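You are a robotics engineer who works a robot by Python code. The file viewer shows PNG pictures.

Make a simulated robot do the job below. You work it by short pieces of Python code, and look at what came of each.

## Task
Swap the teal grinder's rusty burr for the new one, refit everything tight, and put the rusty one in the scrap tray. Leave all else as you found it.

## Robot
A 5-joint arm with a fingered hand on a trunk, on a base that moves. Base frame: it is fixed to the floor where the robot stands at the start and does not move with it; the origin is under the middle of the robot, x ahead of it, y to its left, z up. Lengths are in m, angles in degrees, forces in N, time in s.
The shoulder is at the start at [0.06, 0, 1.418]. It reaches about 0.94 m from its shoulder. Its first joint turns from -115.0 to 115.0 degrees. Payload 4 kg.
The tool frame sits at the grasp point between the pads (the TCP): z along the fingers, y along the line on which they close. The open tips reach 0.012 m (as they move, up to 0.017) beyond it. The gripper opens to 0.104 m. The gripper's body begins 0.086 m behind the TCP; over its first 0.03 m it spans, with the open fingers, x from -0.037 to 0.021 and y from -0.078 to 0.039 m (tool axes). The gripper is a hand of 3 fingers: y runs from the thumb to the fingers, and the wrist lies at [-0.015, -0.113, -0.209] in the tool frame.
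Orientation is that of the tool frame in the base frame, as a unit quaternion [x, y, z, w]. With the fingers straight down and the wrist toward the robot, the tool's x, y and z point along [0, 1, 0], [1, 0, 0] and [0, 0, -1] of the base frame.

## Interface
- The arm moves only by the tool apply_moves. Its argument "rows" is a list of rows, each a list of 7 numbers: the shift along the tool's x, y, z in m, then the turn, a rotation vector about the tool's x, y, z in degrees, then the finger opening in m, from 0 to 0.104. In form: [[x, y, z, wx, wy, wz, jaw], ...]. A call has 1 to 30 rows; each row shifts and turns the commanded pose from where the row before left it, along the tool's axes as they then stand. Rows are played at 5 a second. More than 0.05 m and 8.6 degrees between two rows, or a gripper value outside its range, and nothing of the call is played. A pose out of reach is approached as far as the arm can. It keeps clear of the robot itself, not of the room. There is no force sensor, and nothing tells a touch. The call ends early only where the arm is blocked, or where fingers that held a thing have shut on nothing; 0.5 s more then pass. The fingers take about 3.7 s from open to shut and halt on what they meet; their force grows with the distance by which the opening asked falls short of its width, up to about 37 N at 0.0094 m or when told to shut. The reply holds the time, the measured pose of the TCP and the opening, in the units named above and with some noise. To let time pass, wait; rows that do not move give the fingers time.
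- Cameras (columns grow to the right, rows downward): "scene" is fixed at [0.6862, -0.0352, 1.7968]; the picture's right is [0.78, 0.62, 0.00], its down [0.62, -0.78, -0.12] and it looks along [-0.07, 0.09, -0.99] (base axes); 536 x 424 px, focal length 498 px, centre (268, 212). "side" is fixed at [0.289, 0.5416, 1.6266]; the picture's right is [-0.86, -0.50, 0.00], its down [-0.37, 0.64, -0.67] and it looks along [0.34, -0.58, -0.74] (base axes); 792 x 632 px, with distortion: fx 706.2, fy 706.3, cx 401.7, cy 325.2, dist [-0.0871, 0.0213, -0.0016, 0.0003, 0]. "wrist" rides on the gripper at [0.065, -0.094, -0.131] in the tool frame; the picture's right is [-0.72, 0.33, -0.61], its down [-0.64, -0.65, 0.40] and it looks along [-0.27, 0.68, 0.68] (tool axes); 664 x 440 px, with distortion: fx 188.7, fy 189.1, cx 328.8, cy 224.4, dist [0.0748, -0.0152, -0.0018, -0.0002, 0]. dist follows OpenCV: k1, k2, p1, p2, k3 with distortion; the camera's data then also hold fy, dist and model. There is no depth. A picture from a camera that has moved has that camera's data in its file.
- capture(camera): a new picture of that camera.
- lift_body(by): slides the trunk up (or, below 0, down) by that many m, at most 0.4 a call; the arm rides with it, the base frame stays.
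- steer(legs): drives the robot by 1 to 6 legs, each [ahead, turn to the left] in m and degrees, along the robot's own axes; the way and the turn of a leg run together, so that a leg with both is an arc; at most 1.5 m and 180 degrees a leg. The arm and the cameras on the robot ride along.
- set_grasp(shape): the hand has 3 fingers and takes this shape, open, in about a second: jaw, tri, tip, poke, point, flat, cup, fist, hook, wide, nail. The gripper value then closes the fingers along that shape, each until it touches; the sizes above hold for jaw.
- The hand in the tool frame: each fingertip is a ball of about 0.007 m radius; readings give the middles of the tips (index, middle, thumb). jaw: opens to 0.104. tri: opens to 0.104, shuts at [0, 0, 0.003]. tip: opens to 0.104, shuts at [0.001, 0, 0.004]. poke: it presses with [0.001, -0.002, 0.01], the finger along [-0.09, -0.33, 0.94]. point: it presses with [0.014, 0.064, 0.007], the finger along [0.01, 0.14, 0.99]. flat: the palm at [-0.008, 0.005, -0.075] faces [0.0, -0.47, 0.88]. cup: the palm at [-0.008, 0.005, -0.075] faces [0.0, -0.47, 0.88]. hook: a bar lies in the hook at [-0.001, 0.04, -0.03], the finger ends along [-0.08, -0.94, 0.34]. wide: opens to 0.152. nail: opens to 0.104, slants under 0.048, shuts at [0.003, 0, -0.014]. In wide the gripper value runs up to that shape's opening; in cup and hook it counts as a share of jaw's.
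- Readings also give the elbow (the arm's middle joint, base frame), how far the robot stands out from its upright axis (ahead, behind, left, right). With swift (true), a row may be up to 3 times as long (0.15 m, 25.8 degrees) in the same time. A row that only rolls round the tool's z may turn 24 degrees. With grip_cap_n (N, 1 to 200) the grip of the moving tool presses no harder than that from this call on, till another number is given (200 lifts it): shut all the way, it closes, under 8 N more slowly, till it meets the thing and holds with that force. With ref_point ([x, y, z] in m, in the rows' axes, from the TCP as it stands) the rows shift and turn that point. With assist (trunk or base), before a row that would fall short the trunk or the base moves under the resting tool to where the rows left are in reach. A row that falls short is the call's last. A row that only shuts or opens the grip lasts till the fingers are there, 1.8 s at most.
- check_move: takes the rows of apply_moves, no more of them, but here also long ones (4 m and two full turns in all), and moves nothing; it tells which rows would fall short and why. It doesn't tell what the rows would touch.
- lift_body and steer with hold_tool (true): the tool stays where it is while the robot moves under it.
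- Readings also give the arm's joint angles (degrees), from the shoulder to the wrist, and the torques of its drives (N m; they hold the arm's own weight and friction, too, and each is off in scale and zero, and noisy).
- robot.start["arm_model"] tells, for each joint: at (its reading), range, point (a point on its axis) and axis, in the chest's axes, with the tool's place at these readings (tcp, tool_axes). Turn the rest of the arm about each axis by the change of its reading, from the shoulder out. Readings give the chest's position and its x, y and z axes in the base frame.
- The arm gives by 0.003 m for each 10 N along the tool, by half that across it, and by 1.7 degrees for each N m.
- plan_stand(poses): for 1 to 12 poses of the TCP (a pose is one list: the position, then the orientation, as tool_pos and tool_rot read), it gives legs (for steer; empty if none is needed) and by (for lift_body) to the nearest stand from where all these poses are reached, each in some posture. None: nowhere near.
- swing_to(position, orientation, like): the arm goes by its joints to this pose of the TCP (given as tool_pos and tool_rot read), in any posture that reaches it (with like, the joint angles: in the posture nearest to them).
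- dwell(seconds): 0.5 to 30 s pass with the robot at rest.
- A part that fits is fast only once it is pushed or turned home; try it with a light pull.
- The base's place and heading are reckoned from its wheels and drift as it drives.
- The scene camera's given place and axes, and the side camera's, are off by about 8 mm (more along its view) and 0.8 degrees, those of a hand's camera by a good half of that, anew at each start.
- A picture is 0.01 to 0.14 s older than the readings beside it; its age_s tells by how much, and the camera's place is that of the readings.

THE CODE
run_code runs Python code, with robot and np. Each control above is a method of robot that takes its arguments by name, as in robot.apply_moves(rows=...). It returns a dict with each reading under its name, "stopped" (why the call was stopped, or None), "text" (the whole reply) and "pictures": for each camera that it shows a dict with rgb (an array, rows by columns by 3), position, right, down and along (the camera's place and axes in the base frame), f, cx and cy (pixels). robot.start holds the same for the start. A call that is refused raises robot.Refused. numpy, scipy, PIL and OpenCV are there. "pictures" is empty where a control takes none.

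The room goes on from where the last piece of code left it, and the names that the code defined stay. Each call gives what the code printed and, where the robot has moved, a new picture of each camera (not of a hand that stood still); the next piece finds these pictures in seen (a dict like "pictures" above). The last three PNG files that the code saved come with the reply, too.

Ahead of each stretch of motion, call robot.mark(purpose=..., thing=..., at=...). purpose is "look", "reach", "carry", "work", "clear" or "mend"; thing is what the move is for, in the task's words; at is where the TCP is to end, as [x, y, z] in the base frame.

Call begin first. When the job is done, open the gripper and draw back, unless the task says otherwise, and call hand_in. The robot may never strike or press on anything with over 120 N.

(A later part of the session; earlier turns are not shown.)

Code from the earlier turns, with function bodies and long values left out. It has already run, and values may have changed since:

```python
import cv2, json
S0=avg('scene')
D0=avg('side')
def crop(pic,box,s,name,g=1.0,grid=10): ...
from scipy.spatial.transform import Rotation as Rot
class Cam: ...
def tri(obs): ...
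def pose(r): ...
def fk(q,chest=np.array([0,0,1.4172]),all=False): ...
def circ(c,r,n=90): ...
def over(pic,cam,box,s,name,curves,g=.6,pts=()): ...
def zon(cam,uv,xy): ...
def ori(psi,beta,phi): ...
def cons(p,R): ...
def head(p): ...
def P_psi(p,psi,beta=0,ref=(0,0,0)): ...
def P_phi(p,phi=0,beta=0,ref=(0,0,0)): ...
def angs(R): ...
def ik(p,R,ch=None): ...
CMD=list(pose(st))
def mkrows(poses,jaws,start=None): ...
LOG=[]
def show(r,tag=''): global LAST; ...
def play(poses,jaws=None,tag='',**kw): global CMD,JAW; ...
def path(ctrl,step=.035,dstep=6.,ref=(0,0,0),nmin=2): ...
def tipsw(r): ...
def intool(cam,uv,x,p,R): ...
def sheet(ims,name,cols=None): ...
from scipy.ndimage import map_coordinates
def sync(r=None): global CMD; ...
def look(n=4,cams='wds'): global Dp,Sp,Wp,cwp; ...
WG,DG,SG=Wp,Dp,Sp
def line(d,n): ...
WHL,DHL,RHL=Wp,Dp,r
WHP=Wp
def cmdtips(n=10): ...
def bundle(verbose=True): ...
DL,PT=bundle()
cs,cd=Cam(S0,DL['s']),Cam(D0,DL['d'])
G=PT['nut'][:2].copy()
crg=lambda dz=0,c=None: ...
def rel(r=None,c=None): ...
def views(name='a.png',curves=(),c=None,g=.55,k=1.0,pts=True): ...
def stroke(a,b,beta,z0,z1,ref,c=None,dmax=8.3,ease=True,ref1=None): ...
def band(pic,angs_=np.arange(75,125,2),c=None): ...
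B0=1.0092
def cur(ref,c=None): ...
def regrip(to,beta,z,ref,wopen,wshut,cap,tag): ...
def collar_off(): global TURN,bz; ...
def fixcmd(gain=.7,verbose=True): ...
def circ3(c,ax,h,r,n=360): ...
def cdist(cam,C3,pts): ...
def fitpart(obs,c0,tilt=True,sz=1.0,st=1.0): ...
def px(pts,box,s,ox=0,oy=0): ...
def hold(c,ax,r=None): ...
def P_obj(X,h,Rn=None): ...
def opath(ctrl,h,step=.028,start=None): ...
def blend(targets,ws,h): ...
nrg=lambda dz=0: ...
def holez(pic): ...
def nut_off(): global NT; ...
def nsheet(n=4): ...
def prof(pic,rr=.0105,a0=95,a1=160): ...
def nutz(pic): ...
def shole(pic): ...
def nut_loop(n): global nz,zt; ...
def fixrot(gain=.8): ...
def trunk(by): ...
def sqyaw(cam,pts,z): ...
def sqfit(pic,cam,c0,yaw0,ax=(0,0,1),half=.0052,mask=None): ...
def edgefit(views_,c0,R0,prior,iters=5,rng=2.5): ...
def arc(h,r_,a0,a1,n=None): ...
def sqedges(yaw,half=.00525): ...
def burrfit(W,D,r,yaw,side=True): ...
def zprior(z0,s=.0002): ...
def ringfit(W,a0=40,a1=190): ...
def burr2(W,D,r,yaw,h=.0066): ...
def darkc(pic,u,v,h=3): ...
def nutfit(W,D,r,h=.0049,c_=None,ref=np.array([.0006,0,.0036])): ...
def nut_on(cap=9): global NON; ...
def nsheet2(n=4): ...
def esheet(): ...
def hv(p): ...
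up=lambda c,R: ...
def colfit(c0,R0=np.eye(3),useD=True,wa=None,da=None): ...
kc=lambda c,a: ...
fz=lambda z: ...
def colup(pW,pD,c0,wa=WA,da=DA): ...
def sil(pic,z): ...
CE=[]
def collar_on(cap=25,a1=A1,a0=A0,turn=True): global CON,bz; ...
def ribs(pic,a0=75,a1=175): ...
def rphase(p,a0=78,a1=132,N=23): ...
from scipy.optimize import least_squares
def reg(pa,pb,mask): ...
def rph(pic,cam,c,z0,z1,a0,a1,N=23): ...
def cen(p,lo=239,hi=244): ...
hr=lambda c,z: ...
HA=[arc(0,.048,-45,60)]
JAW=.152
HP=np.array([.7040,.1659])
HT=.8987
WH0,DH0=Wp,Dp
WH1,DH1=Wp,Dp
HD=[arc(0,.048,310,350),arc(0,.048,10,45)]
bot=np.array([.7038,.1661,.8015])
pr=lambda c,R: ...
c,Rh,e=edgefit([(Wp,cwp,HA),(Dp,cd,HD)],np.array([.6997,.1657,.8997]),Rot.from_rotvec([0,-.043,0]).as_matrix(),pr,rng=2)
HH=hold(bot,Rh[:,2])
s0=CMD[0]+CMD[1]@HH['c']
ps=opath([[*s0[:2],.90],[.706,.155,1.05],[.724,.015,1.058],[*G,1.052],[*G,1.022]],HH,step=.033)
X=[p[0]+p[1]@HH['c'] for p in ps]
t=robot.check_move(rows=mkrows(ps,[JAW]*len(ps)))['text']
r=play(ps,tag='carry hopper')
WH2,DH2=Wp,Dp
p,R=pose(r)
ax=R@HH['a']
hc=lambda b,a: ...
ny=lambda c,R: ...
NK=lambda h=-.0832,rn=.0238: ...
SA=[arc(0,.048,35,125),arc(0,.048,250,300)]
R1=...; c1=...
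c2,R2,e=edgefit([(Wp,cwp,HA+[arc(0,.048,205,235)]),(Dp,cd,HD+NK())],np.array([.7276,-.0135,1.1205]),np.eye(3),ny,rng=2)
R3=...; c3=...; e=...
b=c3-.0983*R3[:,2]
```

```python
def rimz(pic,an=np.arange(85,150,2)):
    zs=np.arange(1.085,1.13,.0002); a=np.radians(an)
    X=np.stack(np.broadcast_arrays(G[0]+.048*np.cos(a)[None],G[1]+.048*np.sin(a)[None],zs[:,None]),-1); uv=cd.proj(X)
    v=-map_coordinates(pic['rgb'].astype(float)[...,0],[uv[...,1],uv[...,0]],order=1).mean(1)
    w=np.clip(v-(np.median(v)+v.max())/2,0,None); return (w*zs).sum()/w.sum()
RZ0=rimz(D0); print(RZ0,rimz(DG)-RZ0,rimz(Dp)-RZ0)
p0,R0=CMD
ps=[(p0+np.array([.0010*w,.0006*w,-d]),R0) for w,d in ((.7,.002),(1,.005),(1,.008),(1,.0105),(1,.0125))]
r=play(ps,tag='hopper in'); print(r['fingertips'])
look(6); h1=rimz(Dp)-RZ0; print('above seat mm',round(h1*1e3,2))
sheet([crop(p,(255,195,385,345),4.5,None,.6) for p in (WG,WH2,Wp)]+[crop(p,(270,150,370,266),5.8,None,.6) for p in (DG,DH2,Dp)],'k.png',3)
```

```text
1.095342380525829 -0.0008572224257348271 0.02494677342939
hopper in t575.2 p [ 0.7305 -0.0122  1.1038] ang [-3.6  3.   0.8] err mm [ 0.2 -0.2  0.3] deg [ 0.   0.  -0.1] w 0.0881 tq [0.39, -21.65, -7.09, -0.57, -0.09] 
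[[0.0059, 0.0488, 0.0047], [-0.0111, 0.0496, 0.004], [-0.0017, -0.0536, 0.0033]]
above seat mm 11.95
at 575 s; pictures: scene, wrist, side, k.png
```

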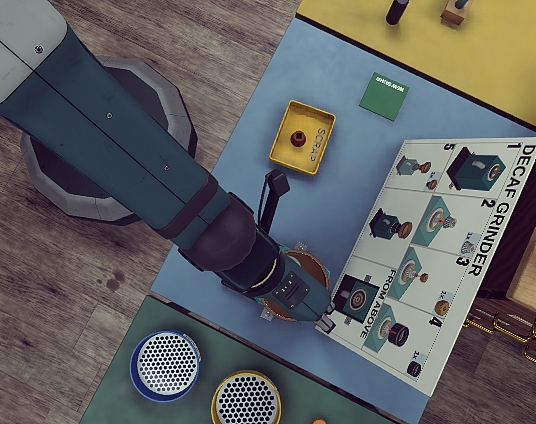

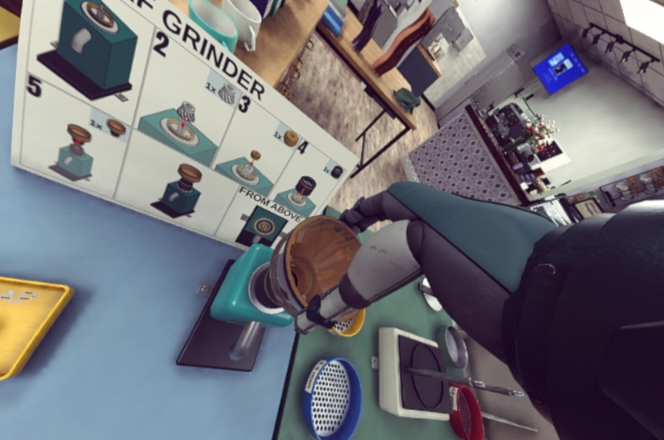

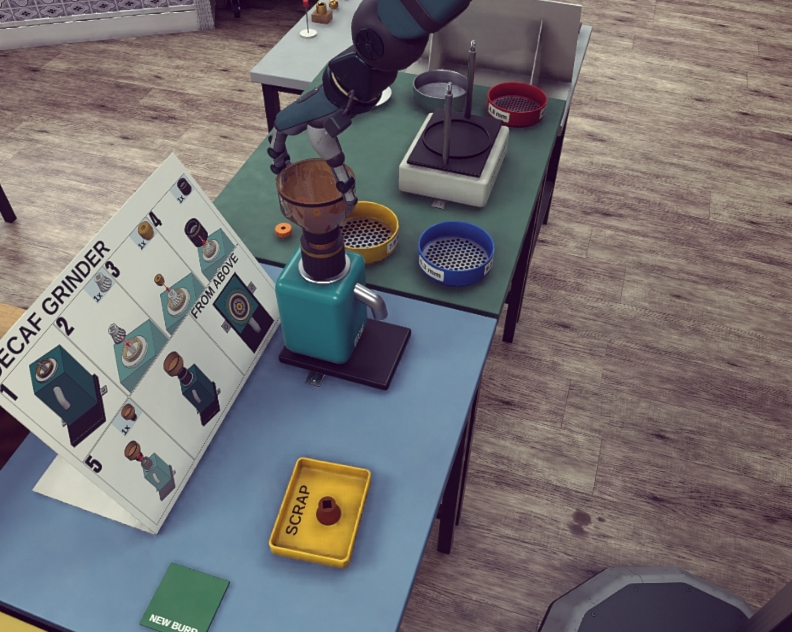

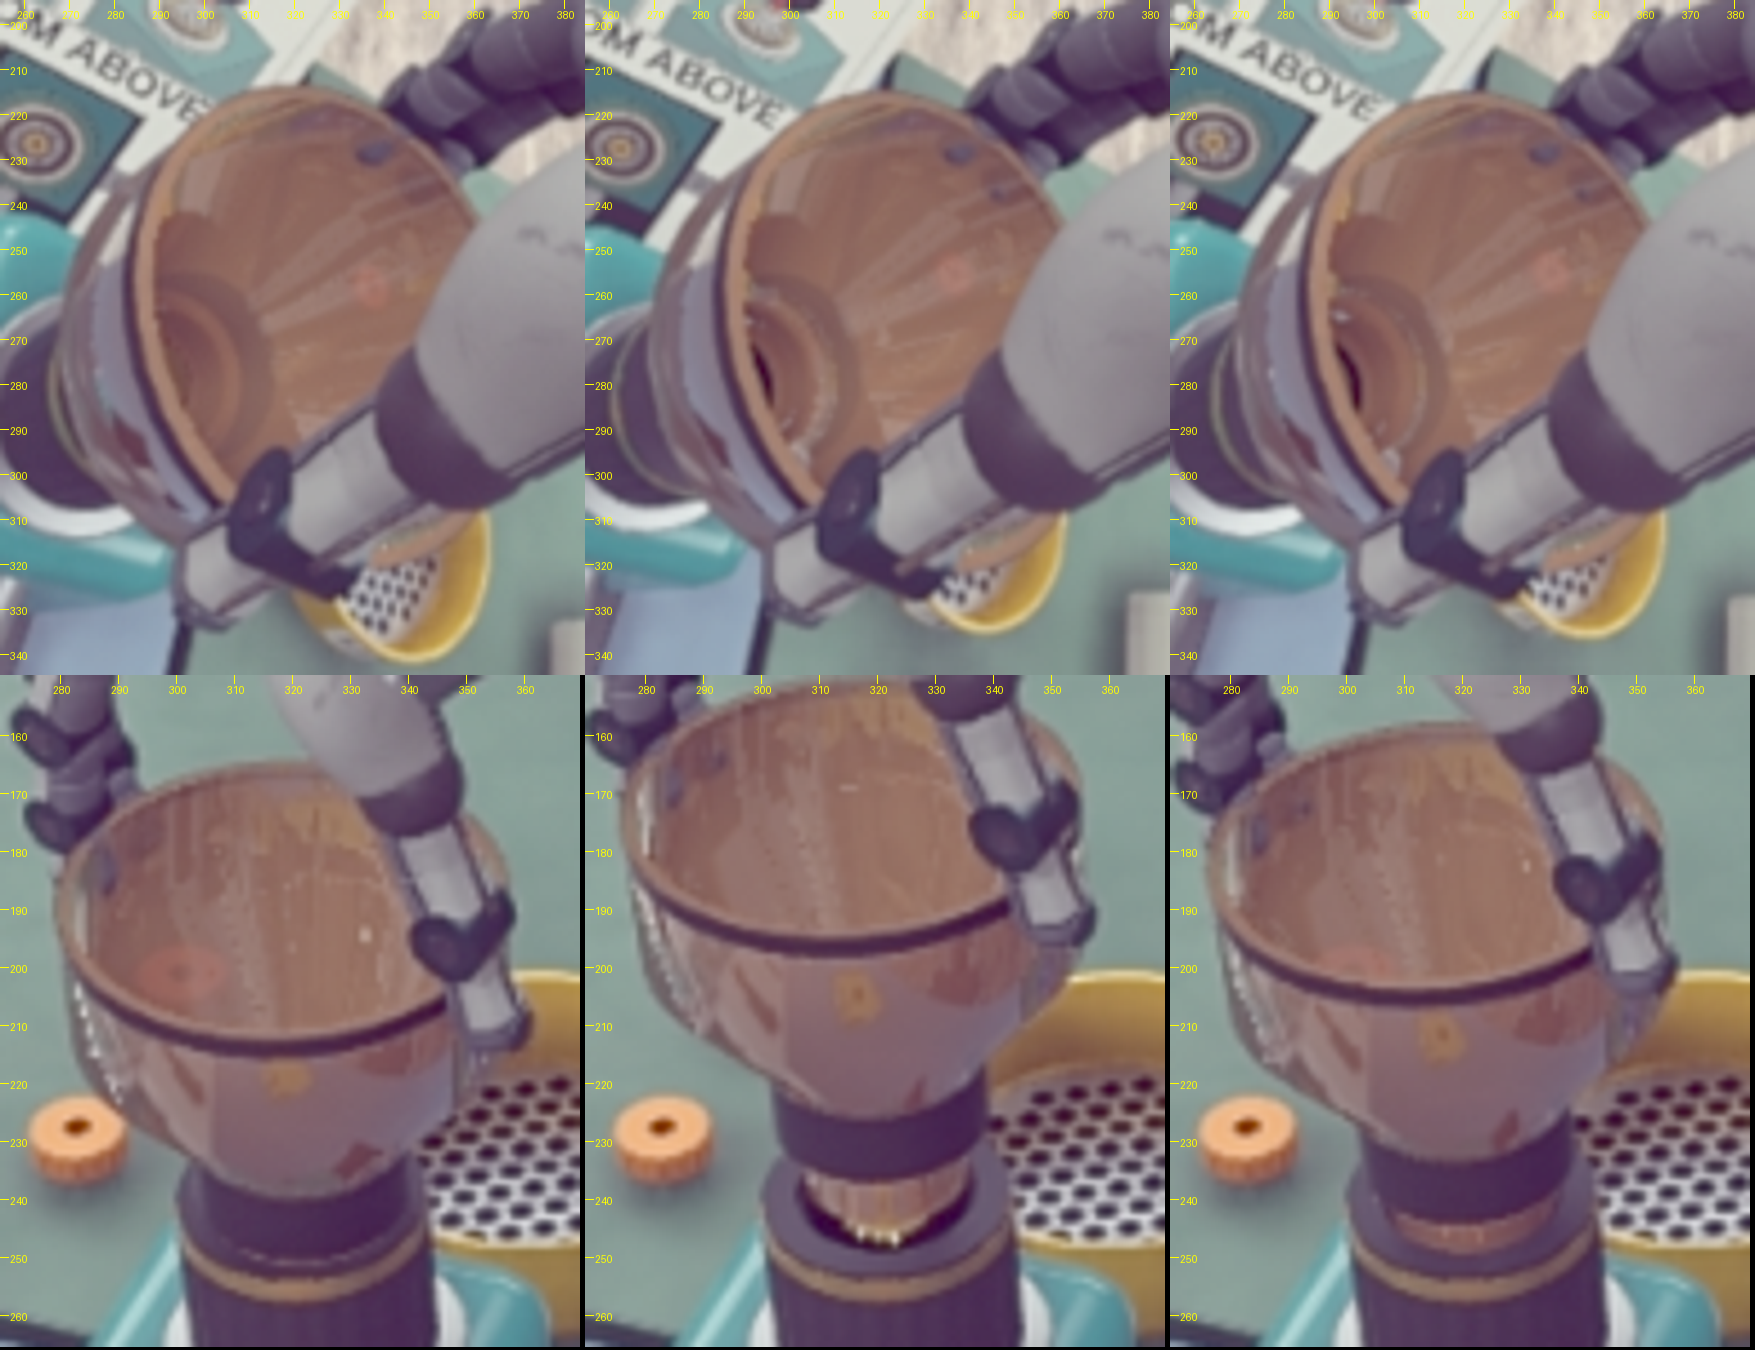

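```python
robot.mark(purpose="work",thing="grinder's hopper",at=[float(CMD[0][0]),float(CMD[0][1]),1.090])
p0,R0=CMD
ps=[(p0+np.array([0,0,-d]),R0) for d in (.003,.007,.0105,.013,.015,.016)]
r=play(ps,tag='press hopper'); print(r['fingertips'])
look(6); h2=rimz(Dp)-RZ0; print('above seat mm',round(h2*1e3,2)); WH3,DH3=Wp,Dp
sheet([crop(p,(255,195,385,345),4.5,None,.6) for p in (WG,WH2,Wp)]+[crop(p,(270,150,370,266),5.8,None,.6) for p in (DG,D0,Dp)],'k.png',3)
```

```text
press hopper t576.7 p [ 0.7313 -0.0116  1.0931] ang [-3.6  2.5  0.8] err mm [1.  0.4 5.6] deg [ 0.  -0.5 -0.1] w 0.0872 tq [0.91, -14.35, -3.32, 0.56, -0.2] 
[[0.0059, 0.0469, 0.0044], [-0.0113, 0.0481, 0.0044], [-0.0012, -0.0557, 0.0031]]
above seat mm 0.66
at 577 s; pictures: scene, wrist, side, k.png
```

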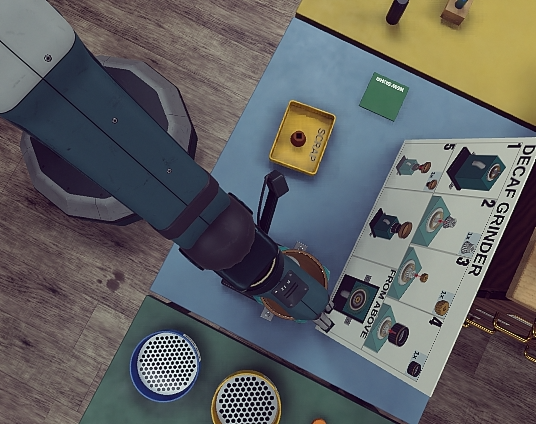

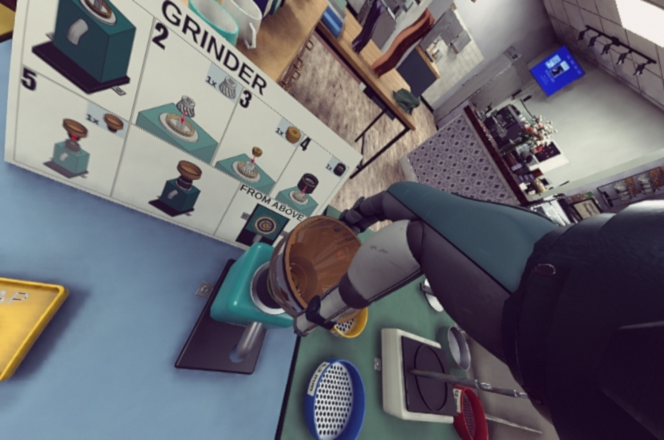

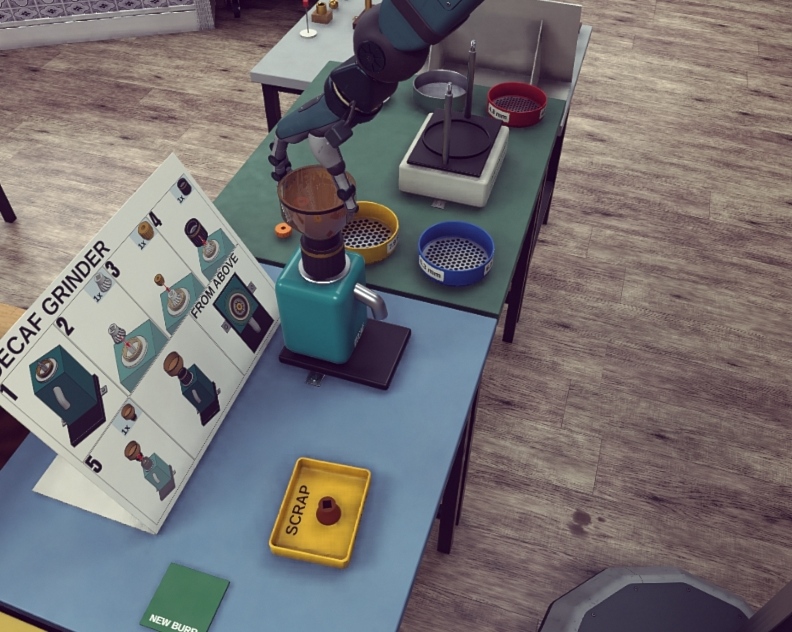

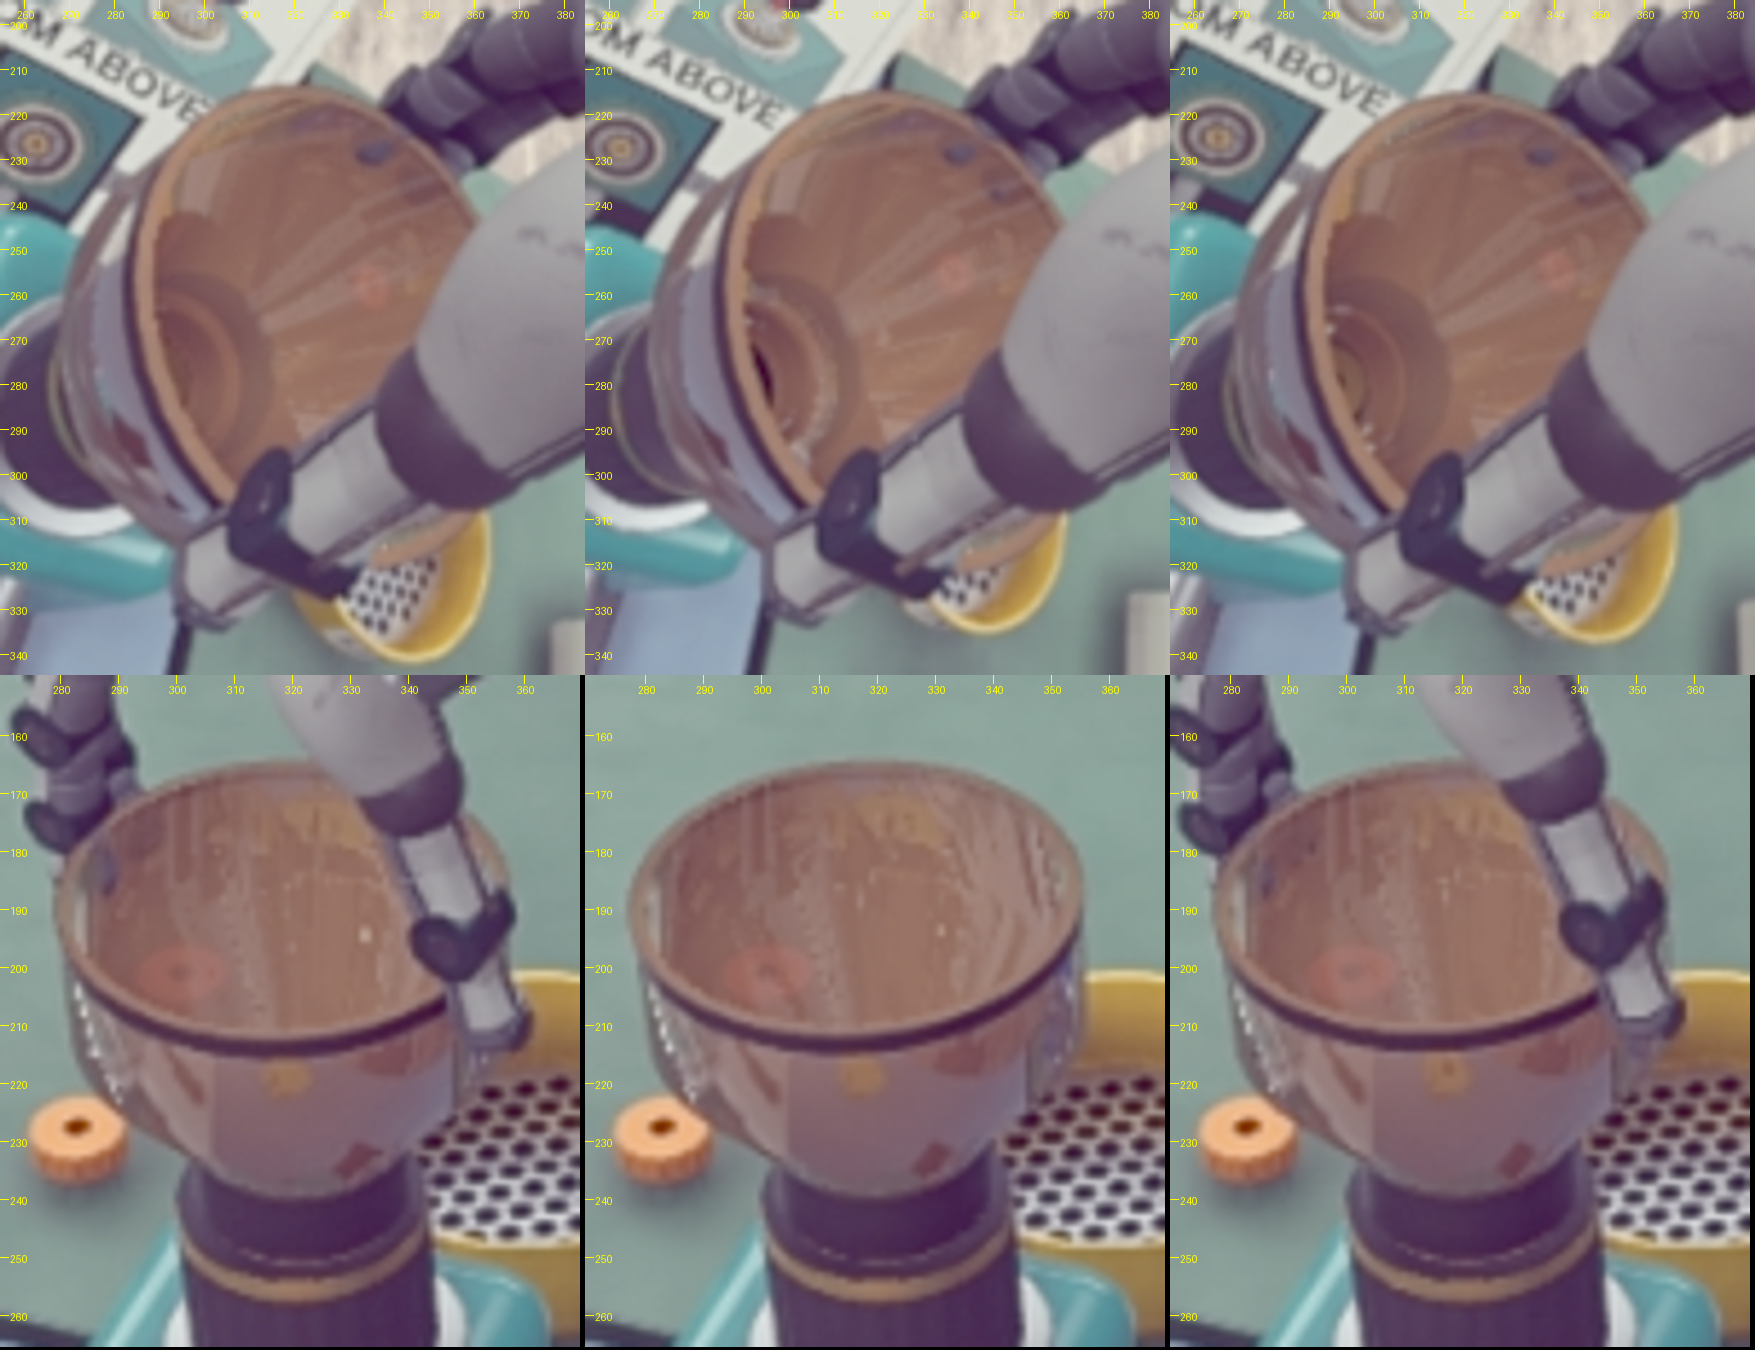

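```python
sheet([crop(p,(295,228,350,262),11,None,.5) for p in (D0,DG,Dp)],'k.png',3)
def prof(pic,r_,z0,z1,an=np.arange(100,160,2)):
    zs=np.arange(z0,z1,.0002); a=np.radians(an)
    X=np.stack(np.broadcast_arrays(G[0]+r_*np.cos(a)[None],G[1]+r_*np.sin(a)[None],zs[:,None]),-1); uv=cd.proj(X)
    return zs,map_coordinates(pic['rgb'].astype(float)[...,0],[uv[...,1],uv[...,0]],order=3).mean(1)
def neck(p):
    zs,v=prof(p,.0238,1.026,1.040); d=np.gradient(v); w=np.clip(d-.5*d.max(),0,None); a=(w*zs).sum()/w.sum()
    zs,v=prof(p,.0238,1.0105,1.017); return round(a,5),round(zs[np.argmax(v)],4)
print([neck(p) for p in (D0,DG,Dp)])
for p in (D0,DG,Dp): print(edgefit([(p,cd,HD)],np.array([*G,1.097]),np.eye(3),fz(1.097),rng=2)[::2])
```

```text
[(np.float64(1.03331), np.float64(1.0137)), (np.float64(1.03258), np.float64(1.0135)), (np.float64(1.03347), np.float64(1.0139))]
(array([ 0.7284, -0.0126,  1.097 ]), 0.14)
(array([ 0.7268, -0.0139,  1.097 ]), 0.24)
(array([ 0.7285, -0.0124,  1.097 ]), 0.28)
at 577 s; pictures: k.png
```

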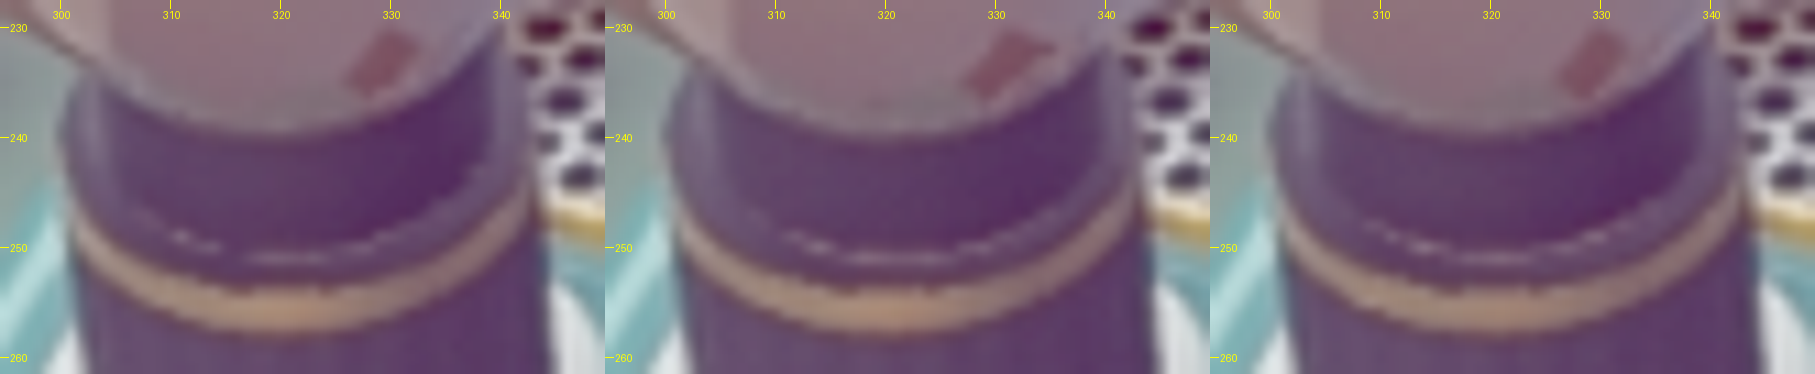

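```python
p1,R0=CMD
r=play([(p1+np.array([.0002*k,0,-d]),R0) for k,d in ((1,.002),(2,.004))],tag='press hopper'); print(r['fingertips'])
look(8); print('rim',round((rimz(Dp)-RZ0)*1e3,2),neck(Dp),neck(D0))
sheet([crop(p,(295,228,350,262),11,None,.5) for p in (D0,DH3,Dp)],'k.png',3)
```

```text
press hopper t577.2 p [ 0.7313 -0.0115  1.0927] ang [-3.5  2.3  0.9] err mm [0.6 0.5 9.2] deg [ 0.1 -0.7  0.1] w 0.0927 tq [0.48, -10.83, -2.08, 0.92, -0.2] 
[[0.0059, 0.0469, 0.0044], [-0.0113, 0.0481, 0.0044], [-0.0012, -0.0557, 0.0031]]
rim 0.21 (np.float64(1.03321), np.float64(1.0137)) (np.float64(1.03331), np.float64(1.0137))
at 577 s; pictures: scene, wrist, side, k.png
```

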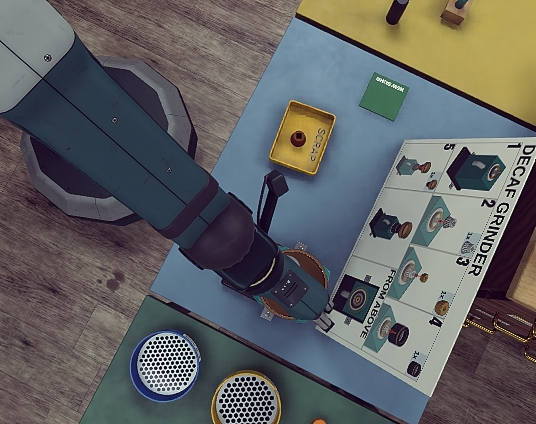

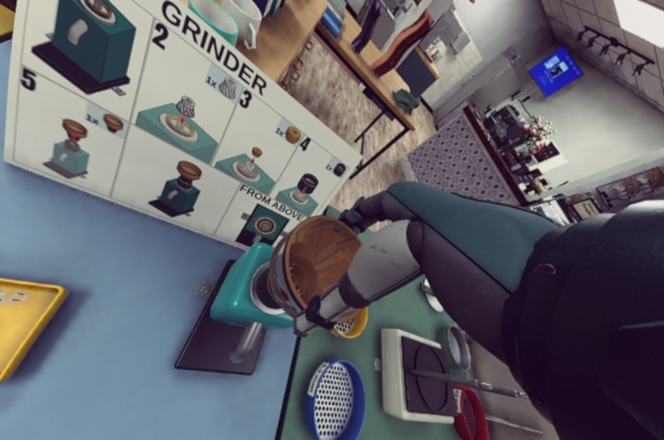

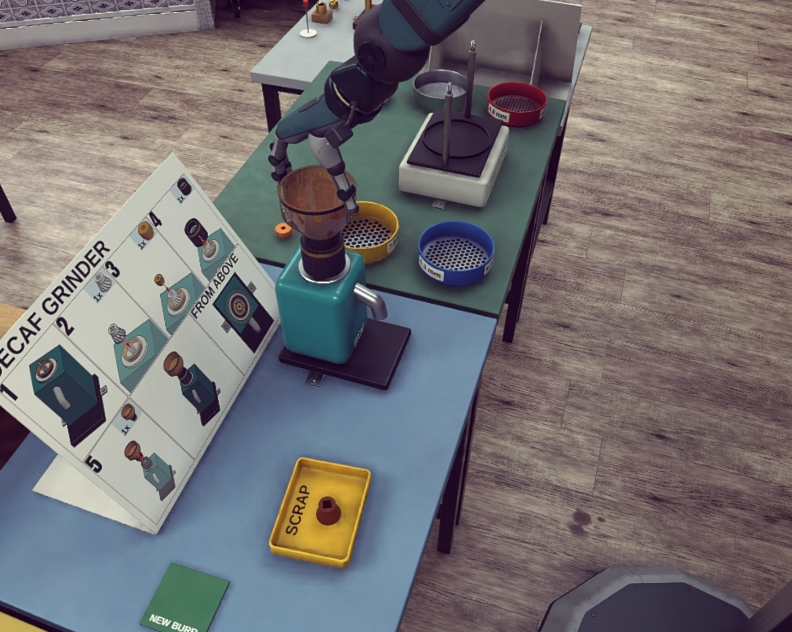

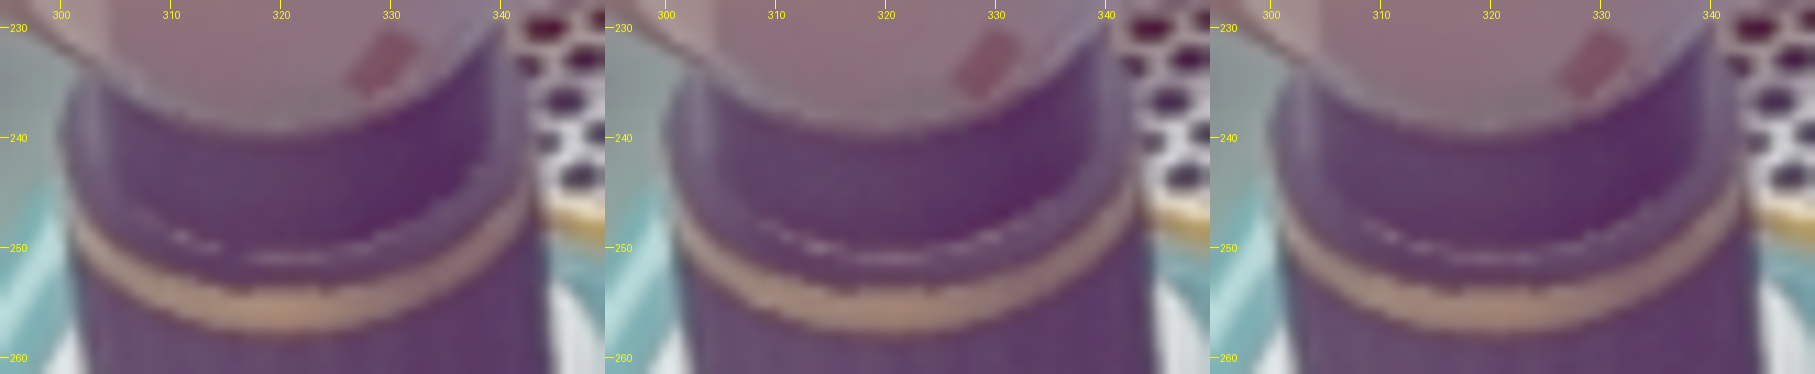

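```python
p2,R0=CMD
r=play([(p2+np.array([-.0002*k,0,d]),R0) for k,d in ((1,.004),(2,.008),(3,.0102))],tag='light pull'); print(r['fingertips'])
look(8); print('rim',round((rimz(Dp)-RZ0)*1e3,2),neck(Dp),neck(D0))
sheet([crop(p,(295,228,350,262),11,None,.5) for p in (D0,DH3,Dp)],'k.png',3)
```

```text
light pull t578.0 p [ 0.7299 -0.0127  1.0937] ang [-3.6  2.8  0.7] err mm [-0.2 -0.7  0. ] deg [-0.1 -0.2 -0.1] w 0.0879 tq [0.23, -20.25, -6.09, -0.04, -0.1] 
[[0.0056, 0.0485, 0.0045], [-0.0113, 0.0481, 0.0044], [-0.0012, -0.0557, 0.0031]]
rim 1.37 (np.float64(1.03367), np.float64(1.0141)) (np.float64(1.03331), np.float64(1.0137))
at 578 s; pictures: scene, wrist, side, k.png
```

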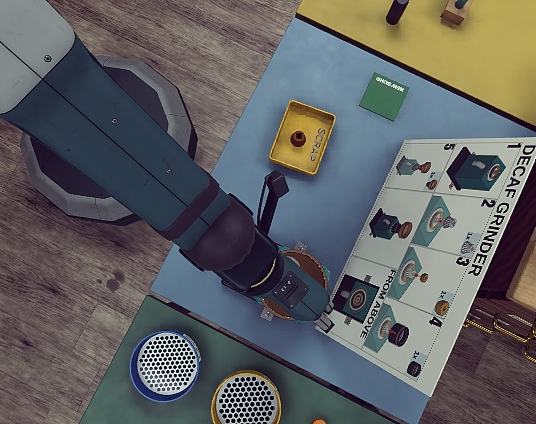

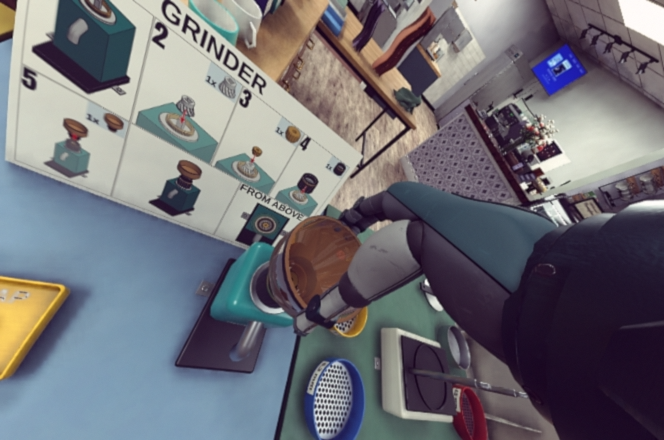

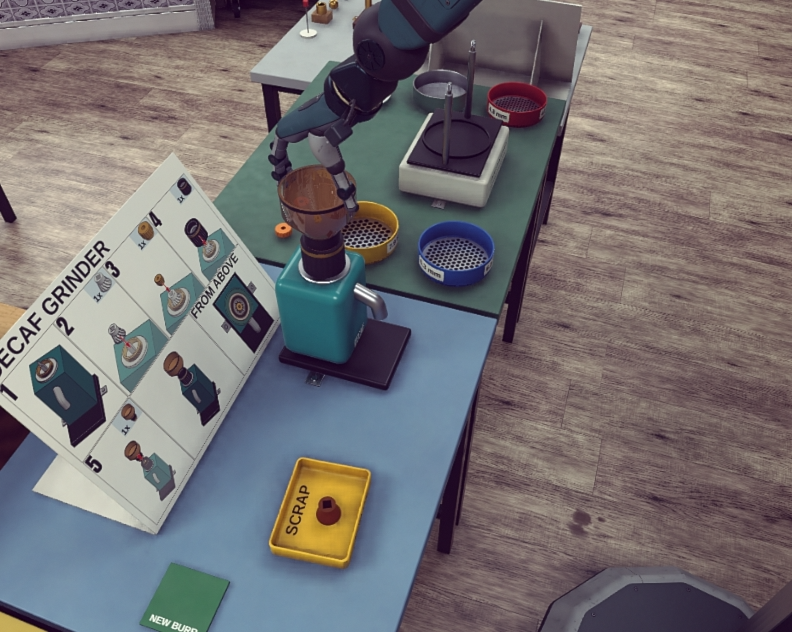

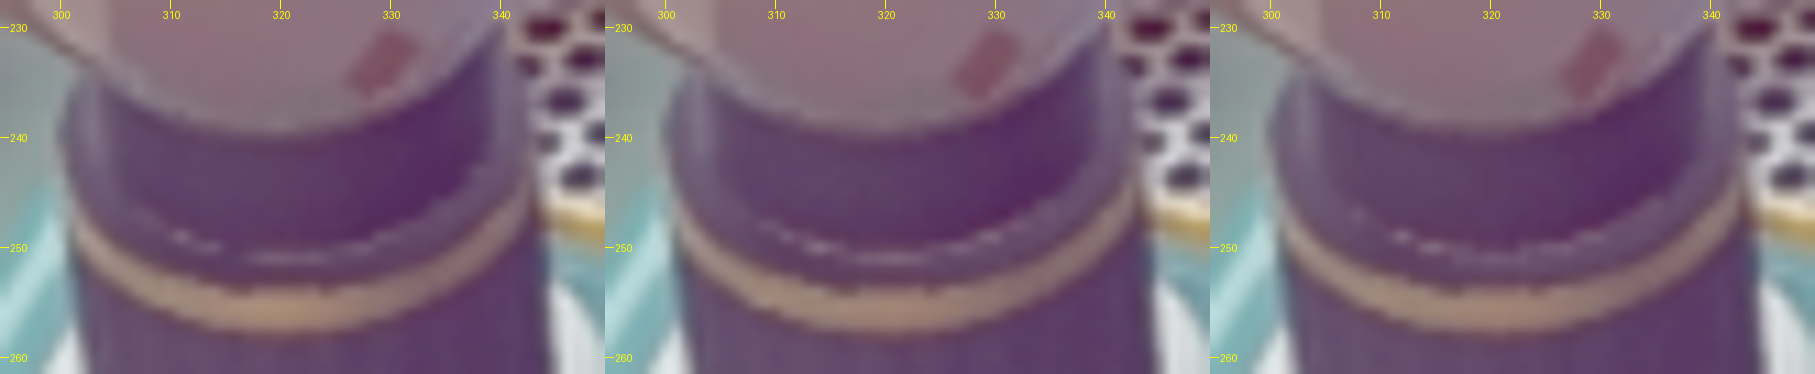

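```python
r=play(line([0,0,.0025],2),tag='light pull'); print(r['fingertips'])
look(8); print('rim',round((rimz(Dp)-RZ0)*1e3,2),neck(Dp),neck(D0))
sheet([crop(p,(295,228,350,262),11,None,.5) for p in (D0,DH3,Dp)],'k.png',3)
```

```text
light pull t578.8 p [ 0.7291 -0.0136  1.0957] ang [-3.6  2.9  0.9] err mm [-1.  -1.6 -0.5] deg [ 0.1 -0.1 -0.1] w 0.0881 tq [0.45, -21.95, -7.18, -0.38, -0.11] 
[[0.0056, 0.0485, 0.0045], [-0.0113, 0.0481, 0.0044], [-0.001, -0.0544, 0.0025]]
rim 3.77 (np.float64(1.03542), np.float64(1.0161)) (np.float64(1.03331), np.float64(1.0137))
at 579 s; pictures: scene, wrist, side, k.png
```

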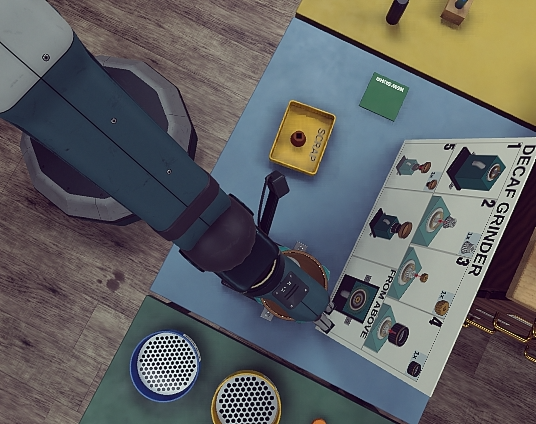

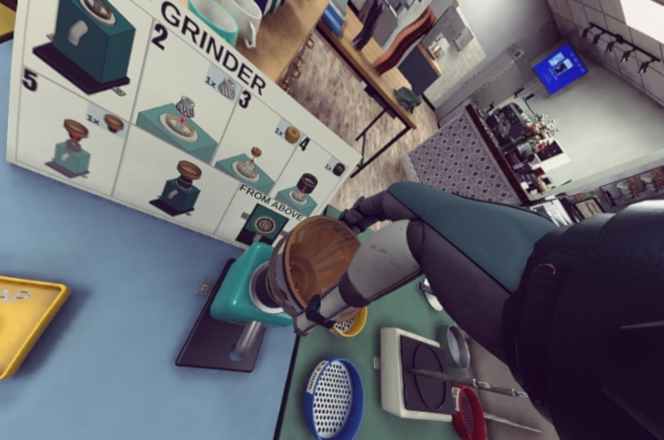

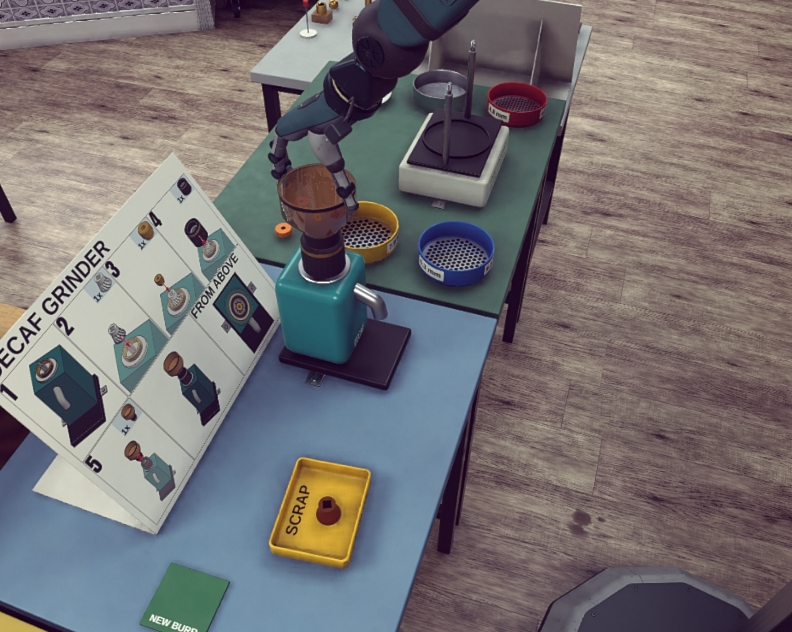

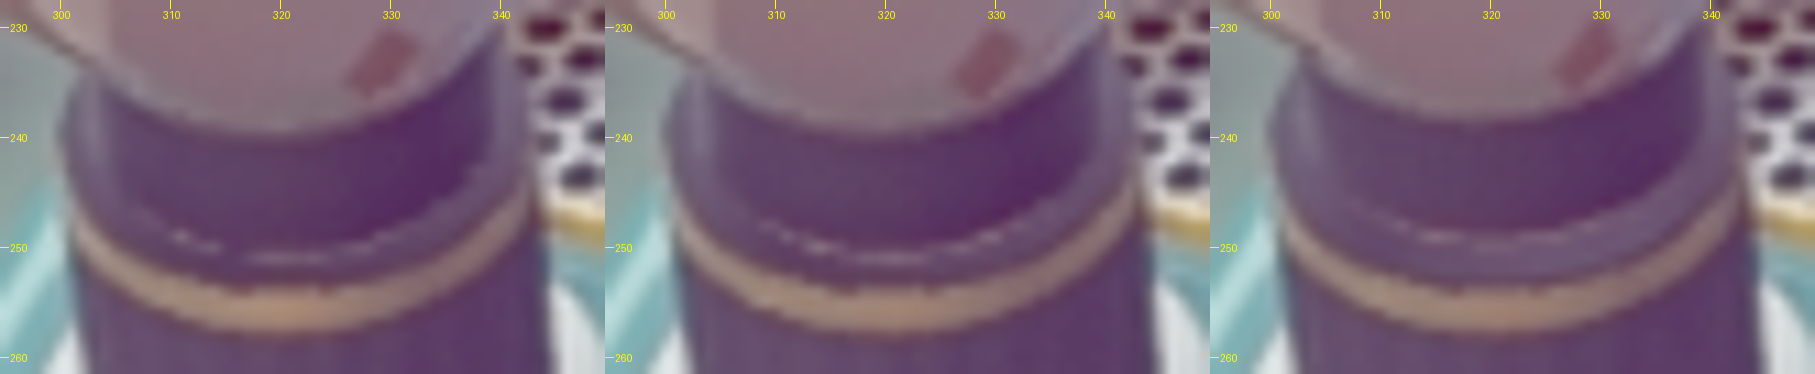

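```python
def reg2(pa,pb,mask):
    A=cv2.GaussianBlur(pa['rgb'].astype(float)[...,0],(0,0),.8); B=cv2.GaussianBlur(pb['rgb'].astype(float)[...,0],(0,0),.8); yy,xx=np.nonzero(mask)
    f=lambda q:map_coordinates(B,[yy+q[1],xx+q[0]],order=1)-(q[2]*A[yy,xx]+q[3])
    return np.round(least_squares(f,[0.01,0.01,1,0]).x[:2],2)
Y,X=np.mgrid[:440,:664]; uv=Cam(WG,DL['w']).proj(np.array([.7268,-.0138,1.0965])+arc(0,.048,70,165,80))
m=np.zeros((440,664),np.uint8); [cv2.circle(m,(int(round(u)),int(round(v))),3,1,-1) for u,v in uv]
print('rim in hand, seated grip -> lifted',reg2(WG,WHL,m>0),' lifted->table',reg2(WHL,WHP,m>0),' hover->pressed',reg2(WH2,WH3,m>0))
for i,(t,r,c) in list(enumerate(LOG))[88:121]:
    print(i,t,r['width'],np.round((np.array(r['tool_pos'])-c[0])*1e3,1),r['tool_pos'],[r['joint torques'][i] for i in (0,1,3,5,6)])
sheet([crop(WH0,(215,95,340,190),7,None,.8),crop(CE[-1][0],(290,10,390,150),5,None,.8)],'k.png',2)
```

```text
rim in hand, seated grip -> lifted [0.53 0.49]  lifted->table [-0.21  0.38]  hover->pressed [-0.82  0.56]
88 nut grip 0.0193 [-0.6 -0.   1. ] [0.7256, -0.0152, 1.0119] [0.68, -21.23, -5.6, -0.92, -0.13]
89 nut turn 0.0186 [-0.7 -0.1 -0.1] [0.7263, -0.0116, 1.0126] [-0.88, -21.19, -5.78, -0.67, -0.06]
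90 nut back 0.0315 [-0.9  1.2  0.6] [0.7253, -0.014, 1.0117] [0.66, -20.83, -5.39, -0.76, -0.12]
91 nut grip 0.0173 [-0.4  0.9  0.4] [0.7258, -0.0143, 1.0115] [0.92, -20.18, -4.5, -0.5, -0.2]
92 nut turn 0.0182 [-0.1  0.9 -0.5] [0.7269, -0.0106, 1.0124] [1.53, -21.43, -5.84, -0.73, -0.19]
93 lift nut 0.0181 [ 0.6 -0.3  0.5] [0.7278, -0.0119, 1.0381] [0.4, -21.46, -5.94, -0.73, -0.09]
94 carry nut 0.0181 [-1.2  4.8  2.4] [0.5495, 0.0096, 0.8209] [0.44, -17.91, -2.69, -0.57, -0.09]
95 set nut 0.0182 [0.6 1.6 5.5] [0.5512, 0.0078, 0.814] [0.58, -14.14, -2.43, 0.27, -0.14]
96 open 0.0388 [2.6 1.3 5.2] [0.5532, 0.0075, 0.8137] [1.39, -10.87, 1.8, 1.75, -0.27]
97 hover burr 0.0393 [-1.3 -1.9 -1.2] [0.7265, -0.0155, 1.0124] [0.36, -21.59, -5.85, -0.62, -0.15]
98 down 0.031 [-0.5  0.1 -0. ] [0.7277, -0.0129, 0.9944] [0.61, -21.72, -5.75, -0.62, -0.12]
99 grip 0.0201 [-0.6  0.3  0.1] [0.7276, -0.0127, 0.9945] [0.91, -21.79, -6.1, -0.63, -0.12]
100 lift burr 0.0194 [ 0.3  0.6 -0.1] [0.7285, -0.0124, 1.0433] [0.42, -21.69, -6.67, -0.57, -0.09]
101 carry burr 0.0195 [ 1.5 -0.5 -1.9] [0.5729, 0.2301, 0.9337] [0.77, -20.23, -3.82, -0.73, -0.08]
102 trunk 0.0195 [ 0.  -1.7 -1.6] [0.5714, 0.2289, 0.834] [0.21, -19.57, -4.24, -0.6, -0.05]
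103 set burr 0.0187 [ 0.2 -0.2  0.5] [0.5722, 0.2296, 0.8293] [0.38, -19.52, -4.31, -0.57, -0.09]
104 open 0.0374 [ 0.3 -0.1  0.4] [0.5723, 0.2297, 0.8292] [0.56, -19.48, -3.85, -0.56, -0.11]
105 hover new burr 0.0375 [0.3 1.4 1.3] [0.659, 0.4025, 0.8458] [0.78, -22.92, -6.65, -0.65, -0.13]
106 down 0.029 [-1.5 -0.8 -1. ] [0.6572, 0.4003, 0.8265] [0.51, -22.98, -6.54, -0.68, -0.13]
107 grip 0.0185 [-0.5  0.5 -1. ] [0.6582, 0.4016, 0.8265] [0.45, -22.98, -6.85, -0.65, -0.11]
108 twist 0.0185 [ 0.9  0.3 -1.1] [0.6595, 0.402, 0.8257] [-0.02, -21.43, -6.13, -0.22, -0.18]
109 twist 0.0185 [-1.   0.6 -1. ] [0.6575, 0.4025, 0.8366] [0.45, -22.79, -7.49, -0.56, -0.08]
110 trunk 0.0185 [-0.8  1.2 -1.6] [0.6577, 0.4031, 0.936] [0.54, -23.54, -6.98, -0.68, -0.14]
111 carry new burr 0.0185 [-1.5  0.4  0.6] [0.7263, -0.013, 1.0402] [0.64, -21.82, -6.21, -0.76, -0.14]
112 over stud 0.0185 [0.4 0.6 0. ] [0.7294, -0.0106, 1.0171] [0.48, -21.88, -6.54, -0.73, -0.12]
113 enter 0.0185 [-0.4  0.9 -0.5] [0.728, -0.0123, 1.0096] [0.71, -21.42, -5.43, -0.46, -0.14]
114 home 0.0171 [-0.2  1.2  0.7] [0.7282, -0.013, 0.9931] [0.56, -21.7, -5.79, -0.55, -0.13]
115 press 0.0171 [-0.5  0.8  1.4] [0.7279, -0.0134, 0.992] [0.32, -19.63, -4.45, -0.1, -0.15]
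116 open 0.0323 [2.5 0.5 2.8] [0.7309, -0.0137, 0.9934] [1.41, -16.58, -1.58, 1.57, -0.3]
117 hover nut 0.0367 [-1.4  1.5  1.8] [0.5513, 0.0077, 0.8314] [0.63, -18.27, -2.52, -0.65, -0.11]
118 down 0.0286 [ 0.4  1.4 -0. ] [0.5539, 0.0071, 0.8134] [0.6, -18.57, -2.4, -0.65, -0.11]
119 grip 0.016 [ 0.4  1.4 -0.1] [0.5539, 0.0071, 0.8133] [0.54, -18.48, -2.49, -0.66, -0.09]
120 lift nut 0.0163 [-0.1  0.9 -0.9] [0.5534, 0.0066, 0.8295] [0.37, -18.65, -2.73, -0.55, -0.1]
at 579 s; pictures: k.png
```

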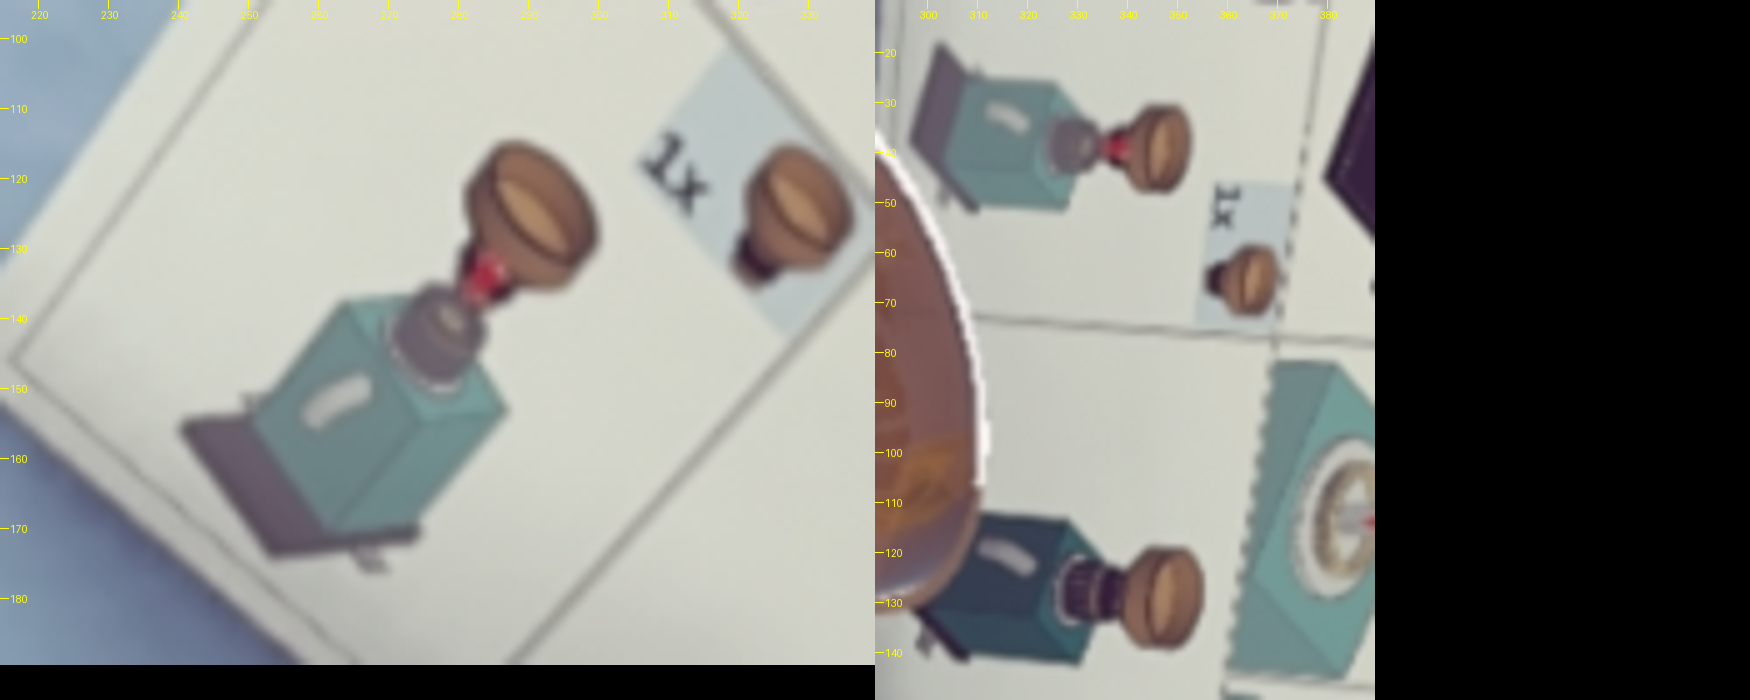

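```python
robot.mark(purpose="work",thing="grinder's hopper",at=[.730,-.012,1.092])
p3,R0=CMD; print(p3)
up_=[(p3+np.array([0,.0004*w,d]),R0) for w,d in ((0,.004),(.3,.012),(.7,.020),(1,.024))]
r=play(up_,tag='lift clear')
look(8); print('rim',round((rimz(Dp)-RZ0)*1e3,2))
c2,R2,e=edgefit([(Wp,cwp,HA+[arc(0,.048,205,235)]),(Dp,cd,HD+NK())],np.array([.7276,-.0135,1.123]),np.eye(3),ny,rng=2); print('now',c2,np.degrees(R2[:2,2]),e,c2-.0983*R2[:,2])
sheet([crop(p,(255,195,385,345),4.5,None,.6) for p in (WH2,Wp)]+[crop(p,(285,185,355,266),8.3,None,.6) for p in (DH2,Dp)],'k.png',2)
```

```text
[ 0.7301 -0.012   1.0962]
lift clear t579.9 p [ 0.7302 -0.0117  1.1201] ang [-3.6  3.   0.8] err mm [ 0.1 -0.1 -0.1] deg [ 0.   0.  -0.1] w 0.0881 tq [0.34, -20.93, -7.39, -0.5, -0.09] 
rim 27.4
now [ 0.7284 -0.0136  1.1259] [ 3.5354 -4.5546] 0.29 [ 0.7224 -0.0058  1.0281]
at 580 s; pictures: scene, wrist, side, k.png
```

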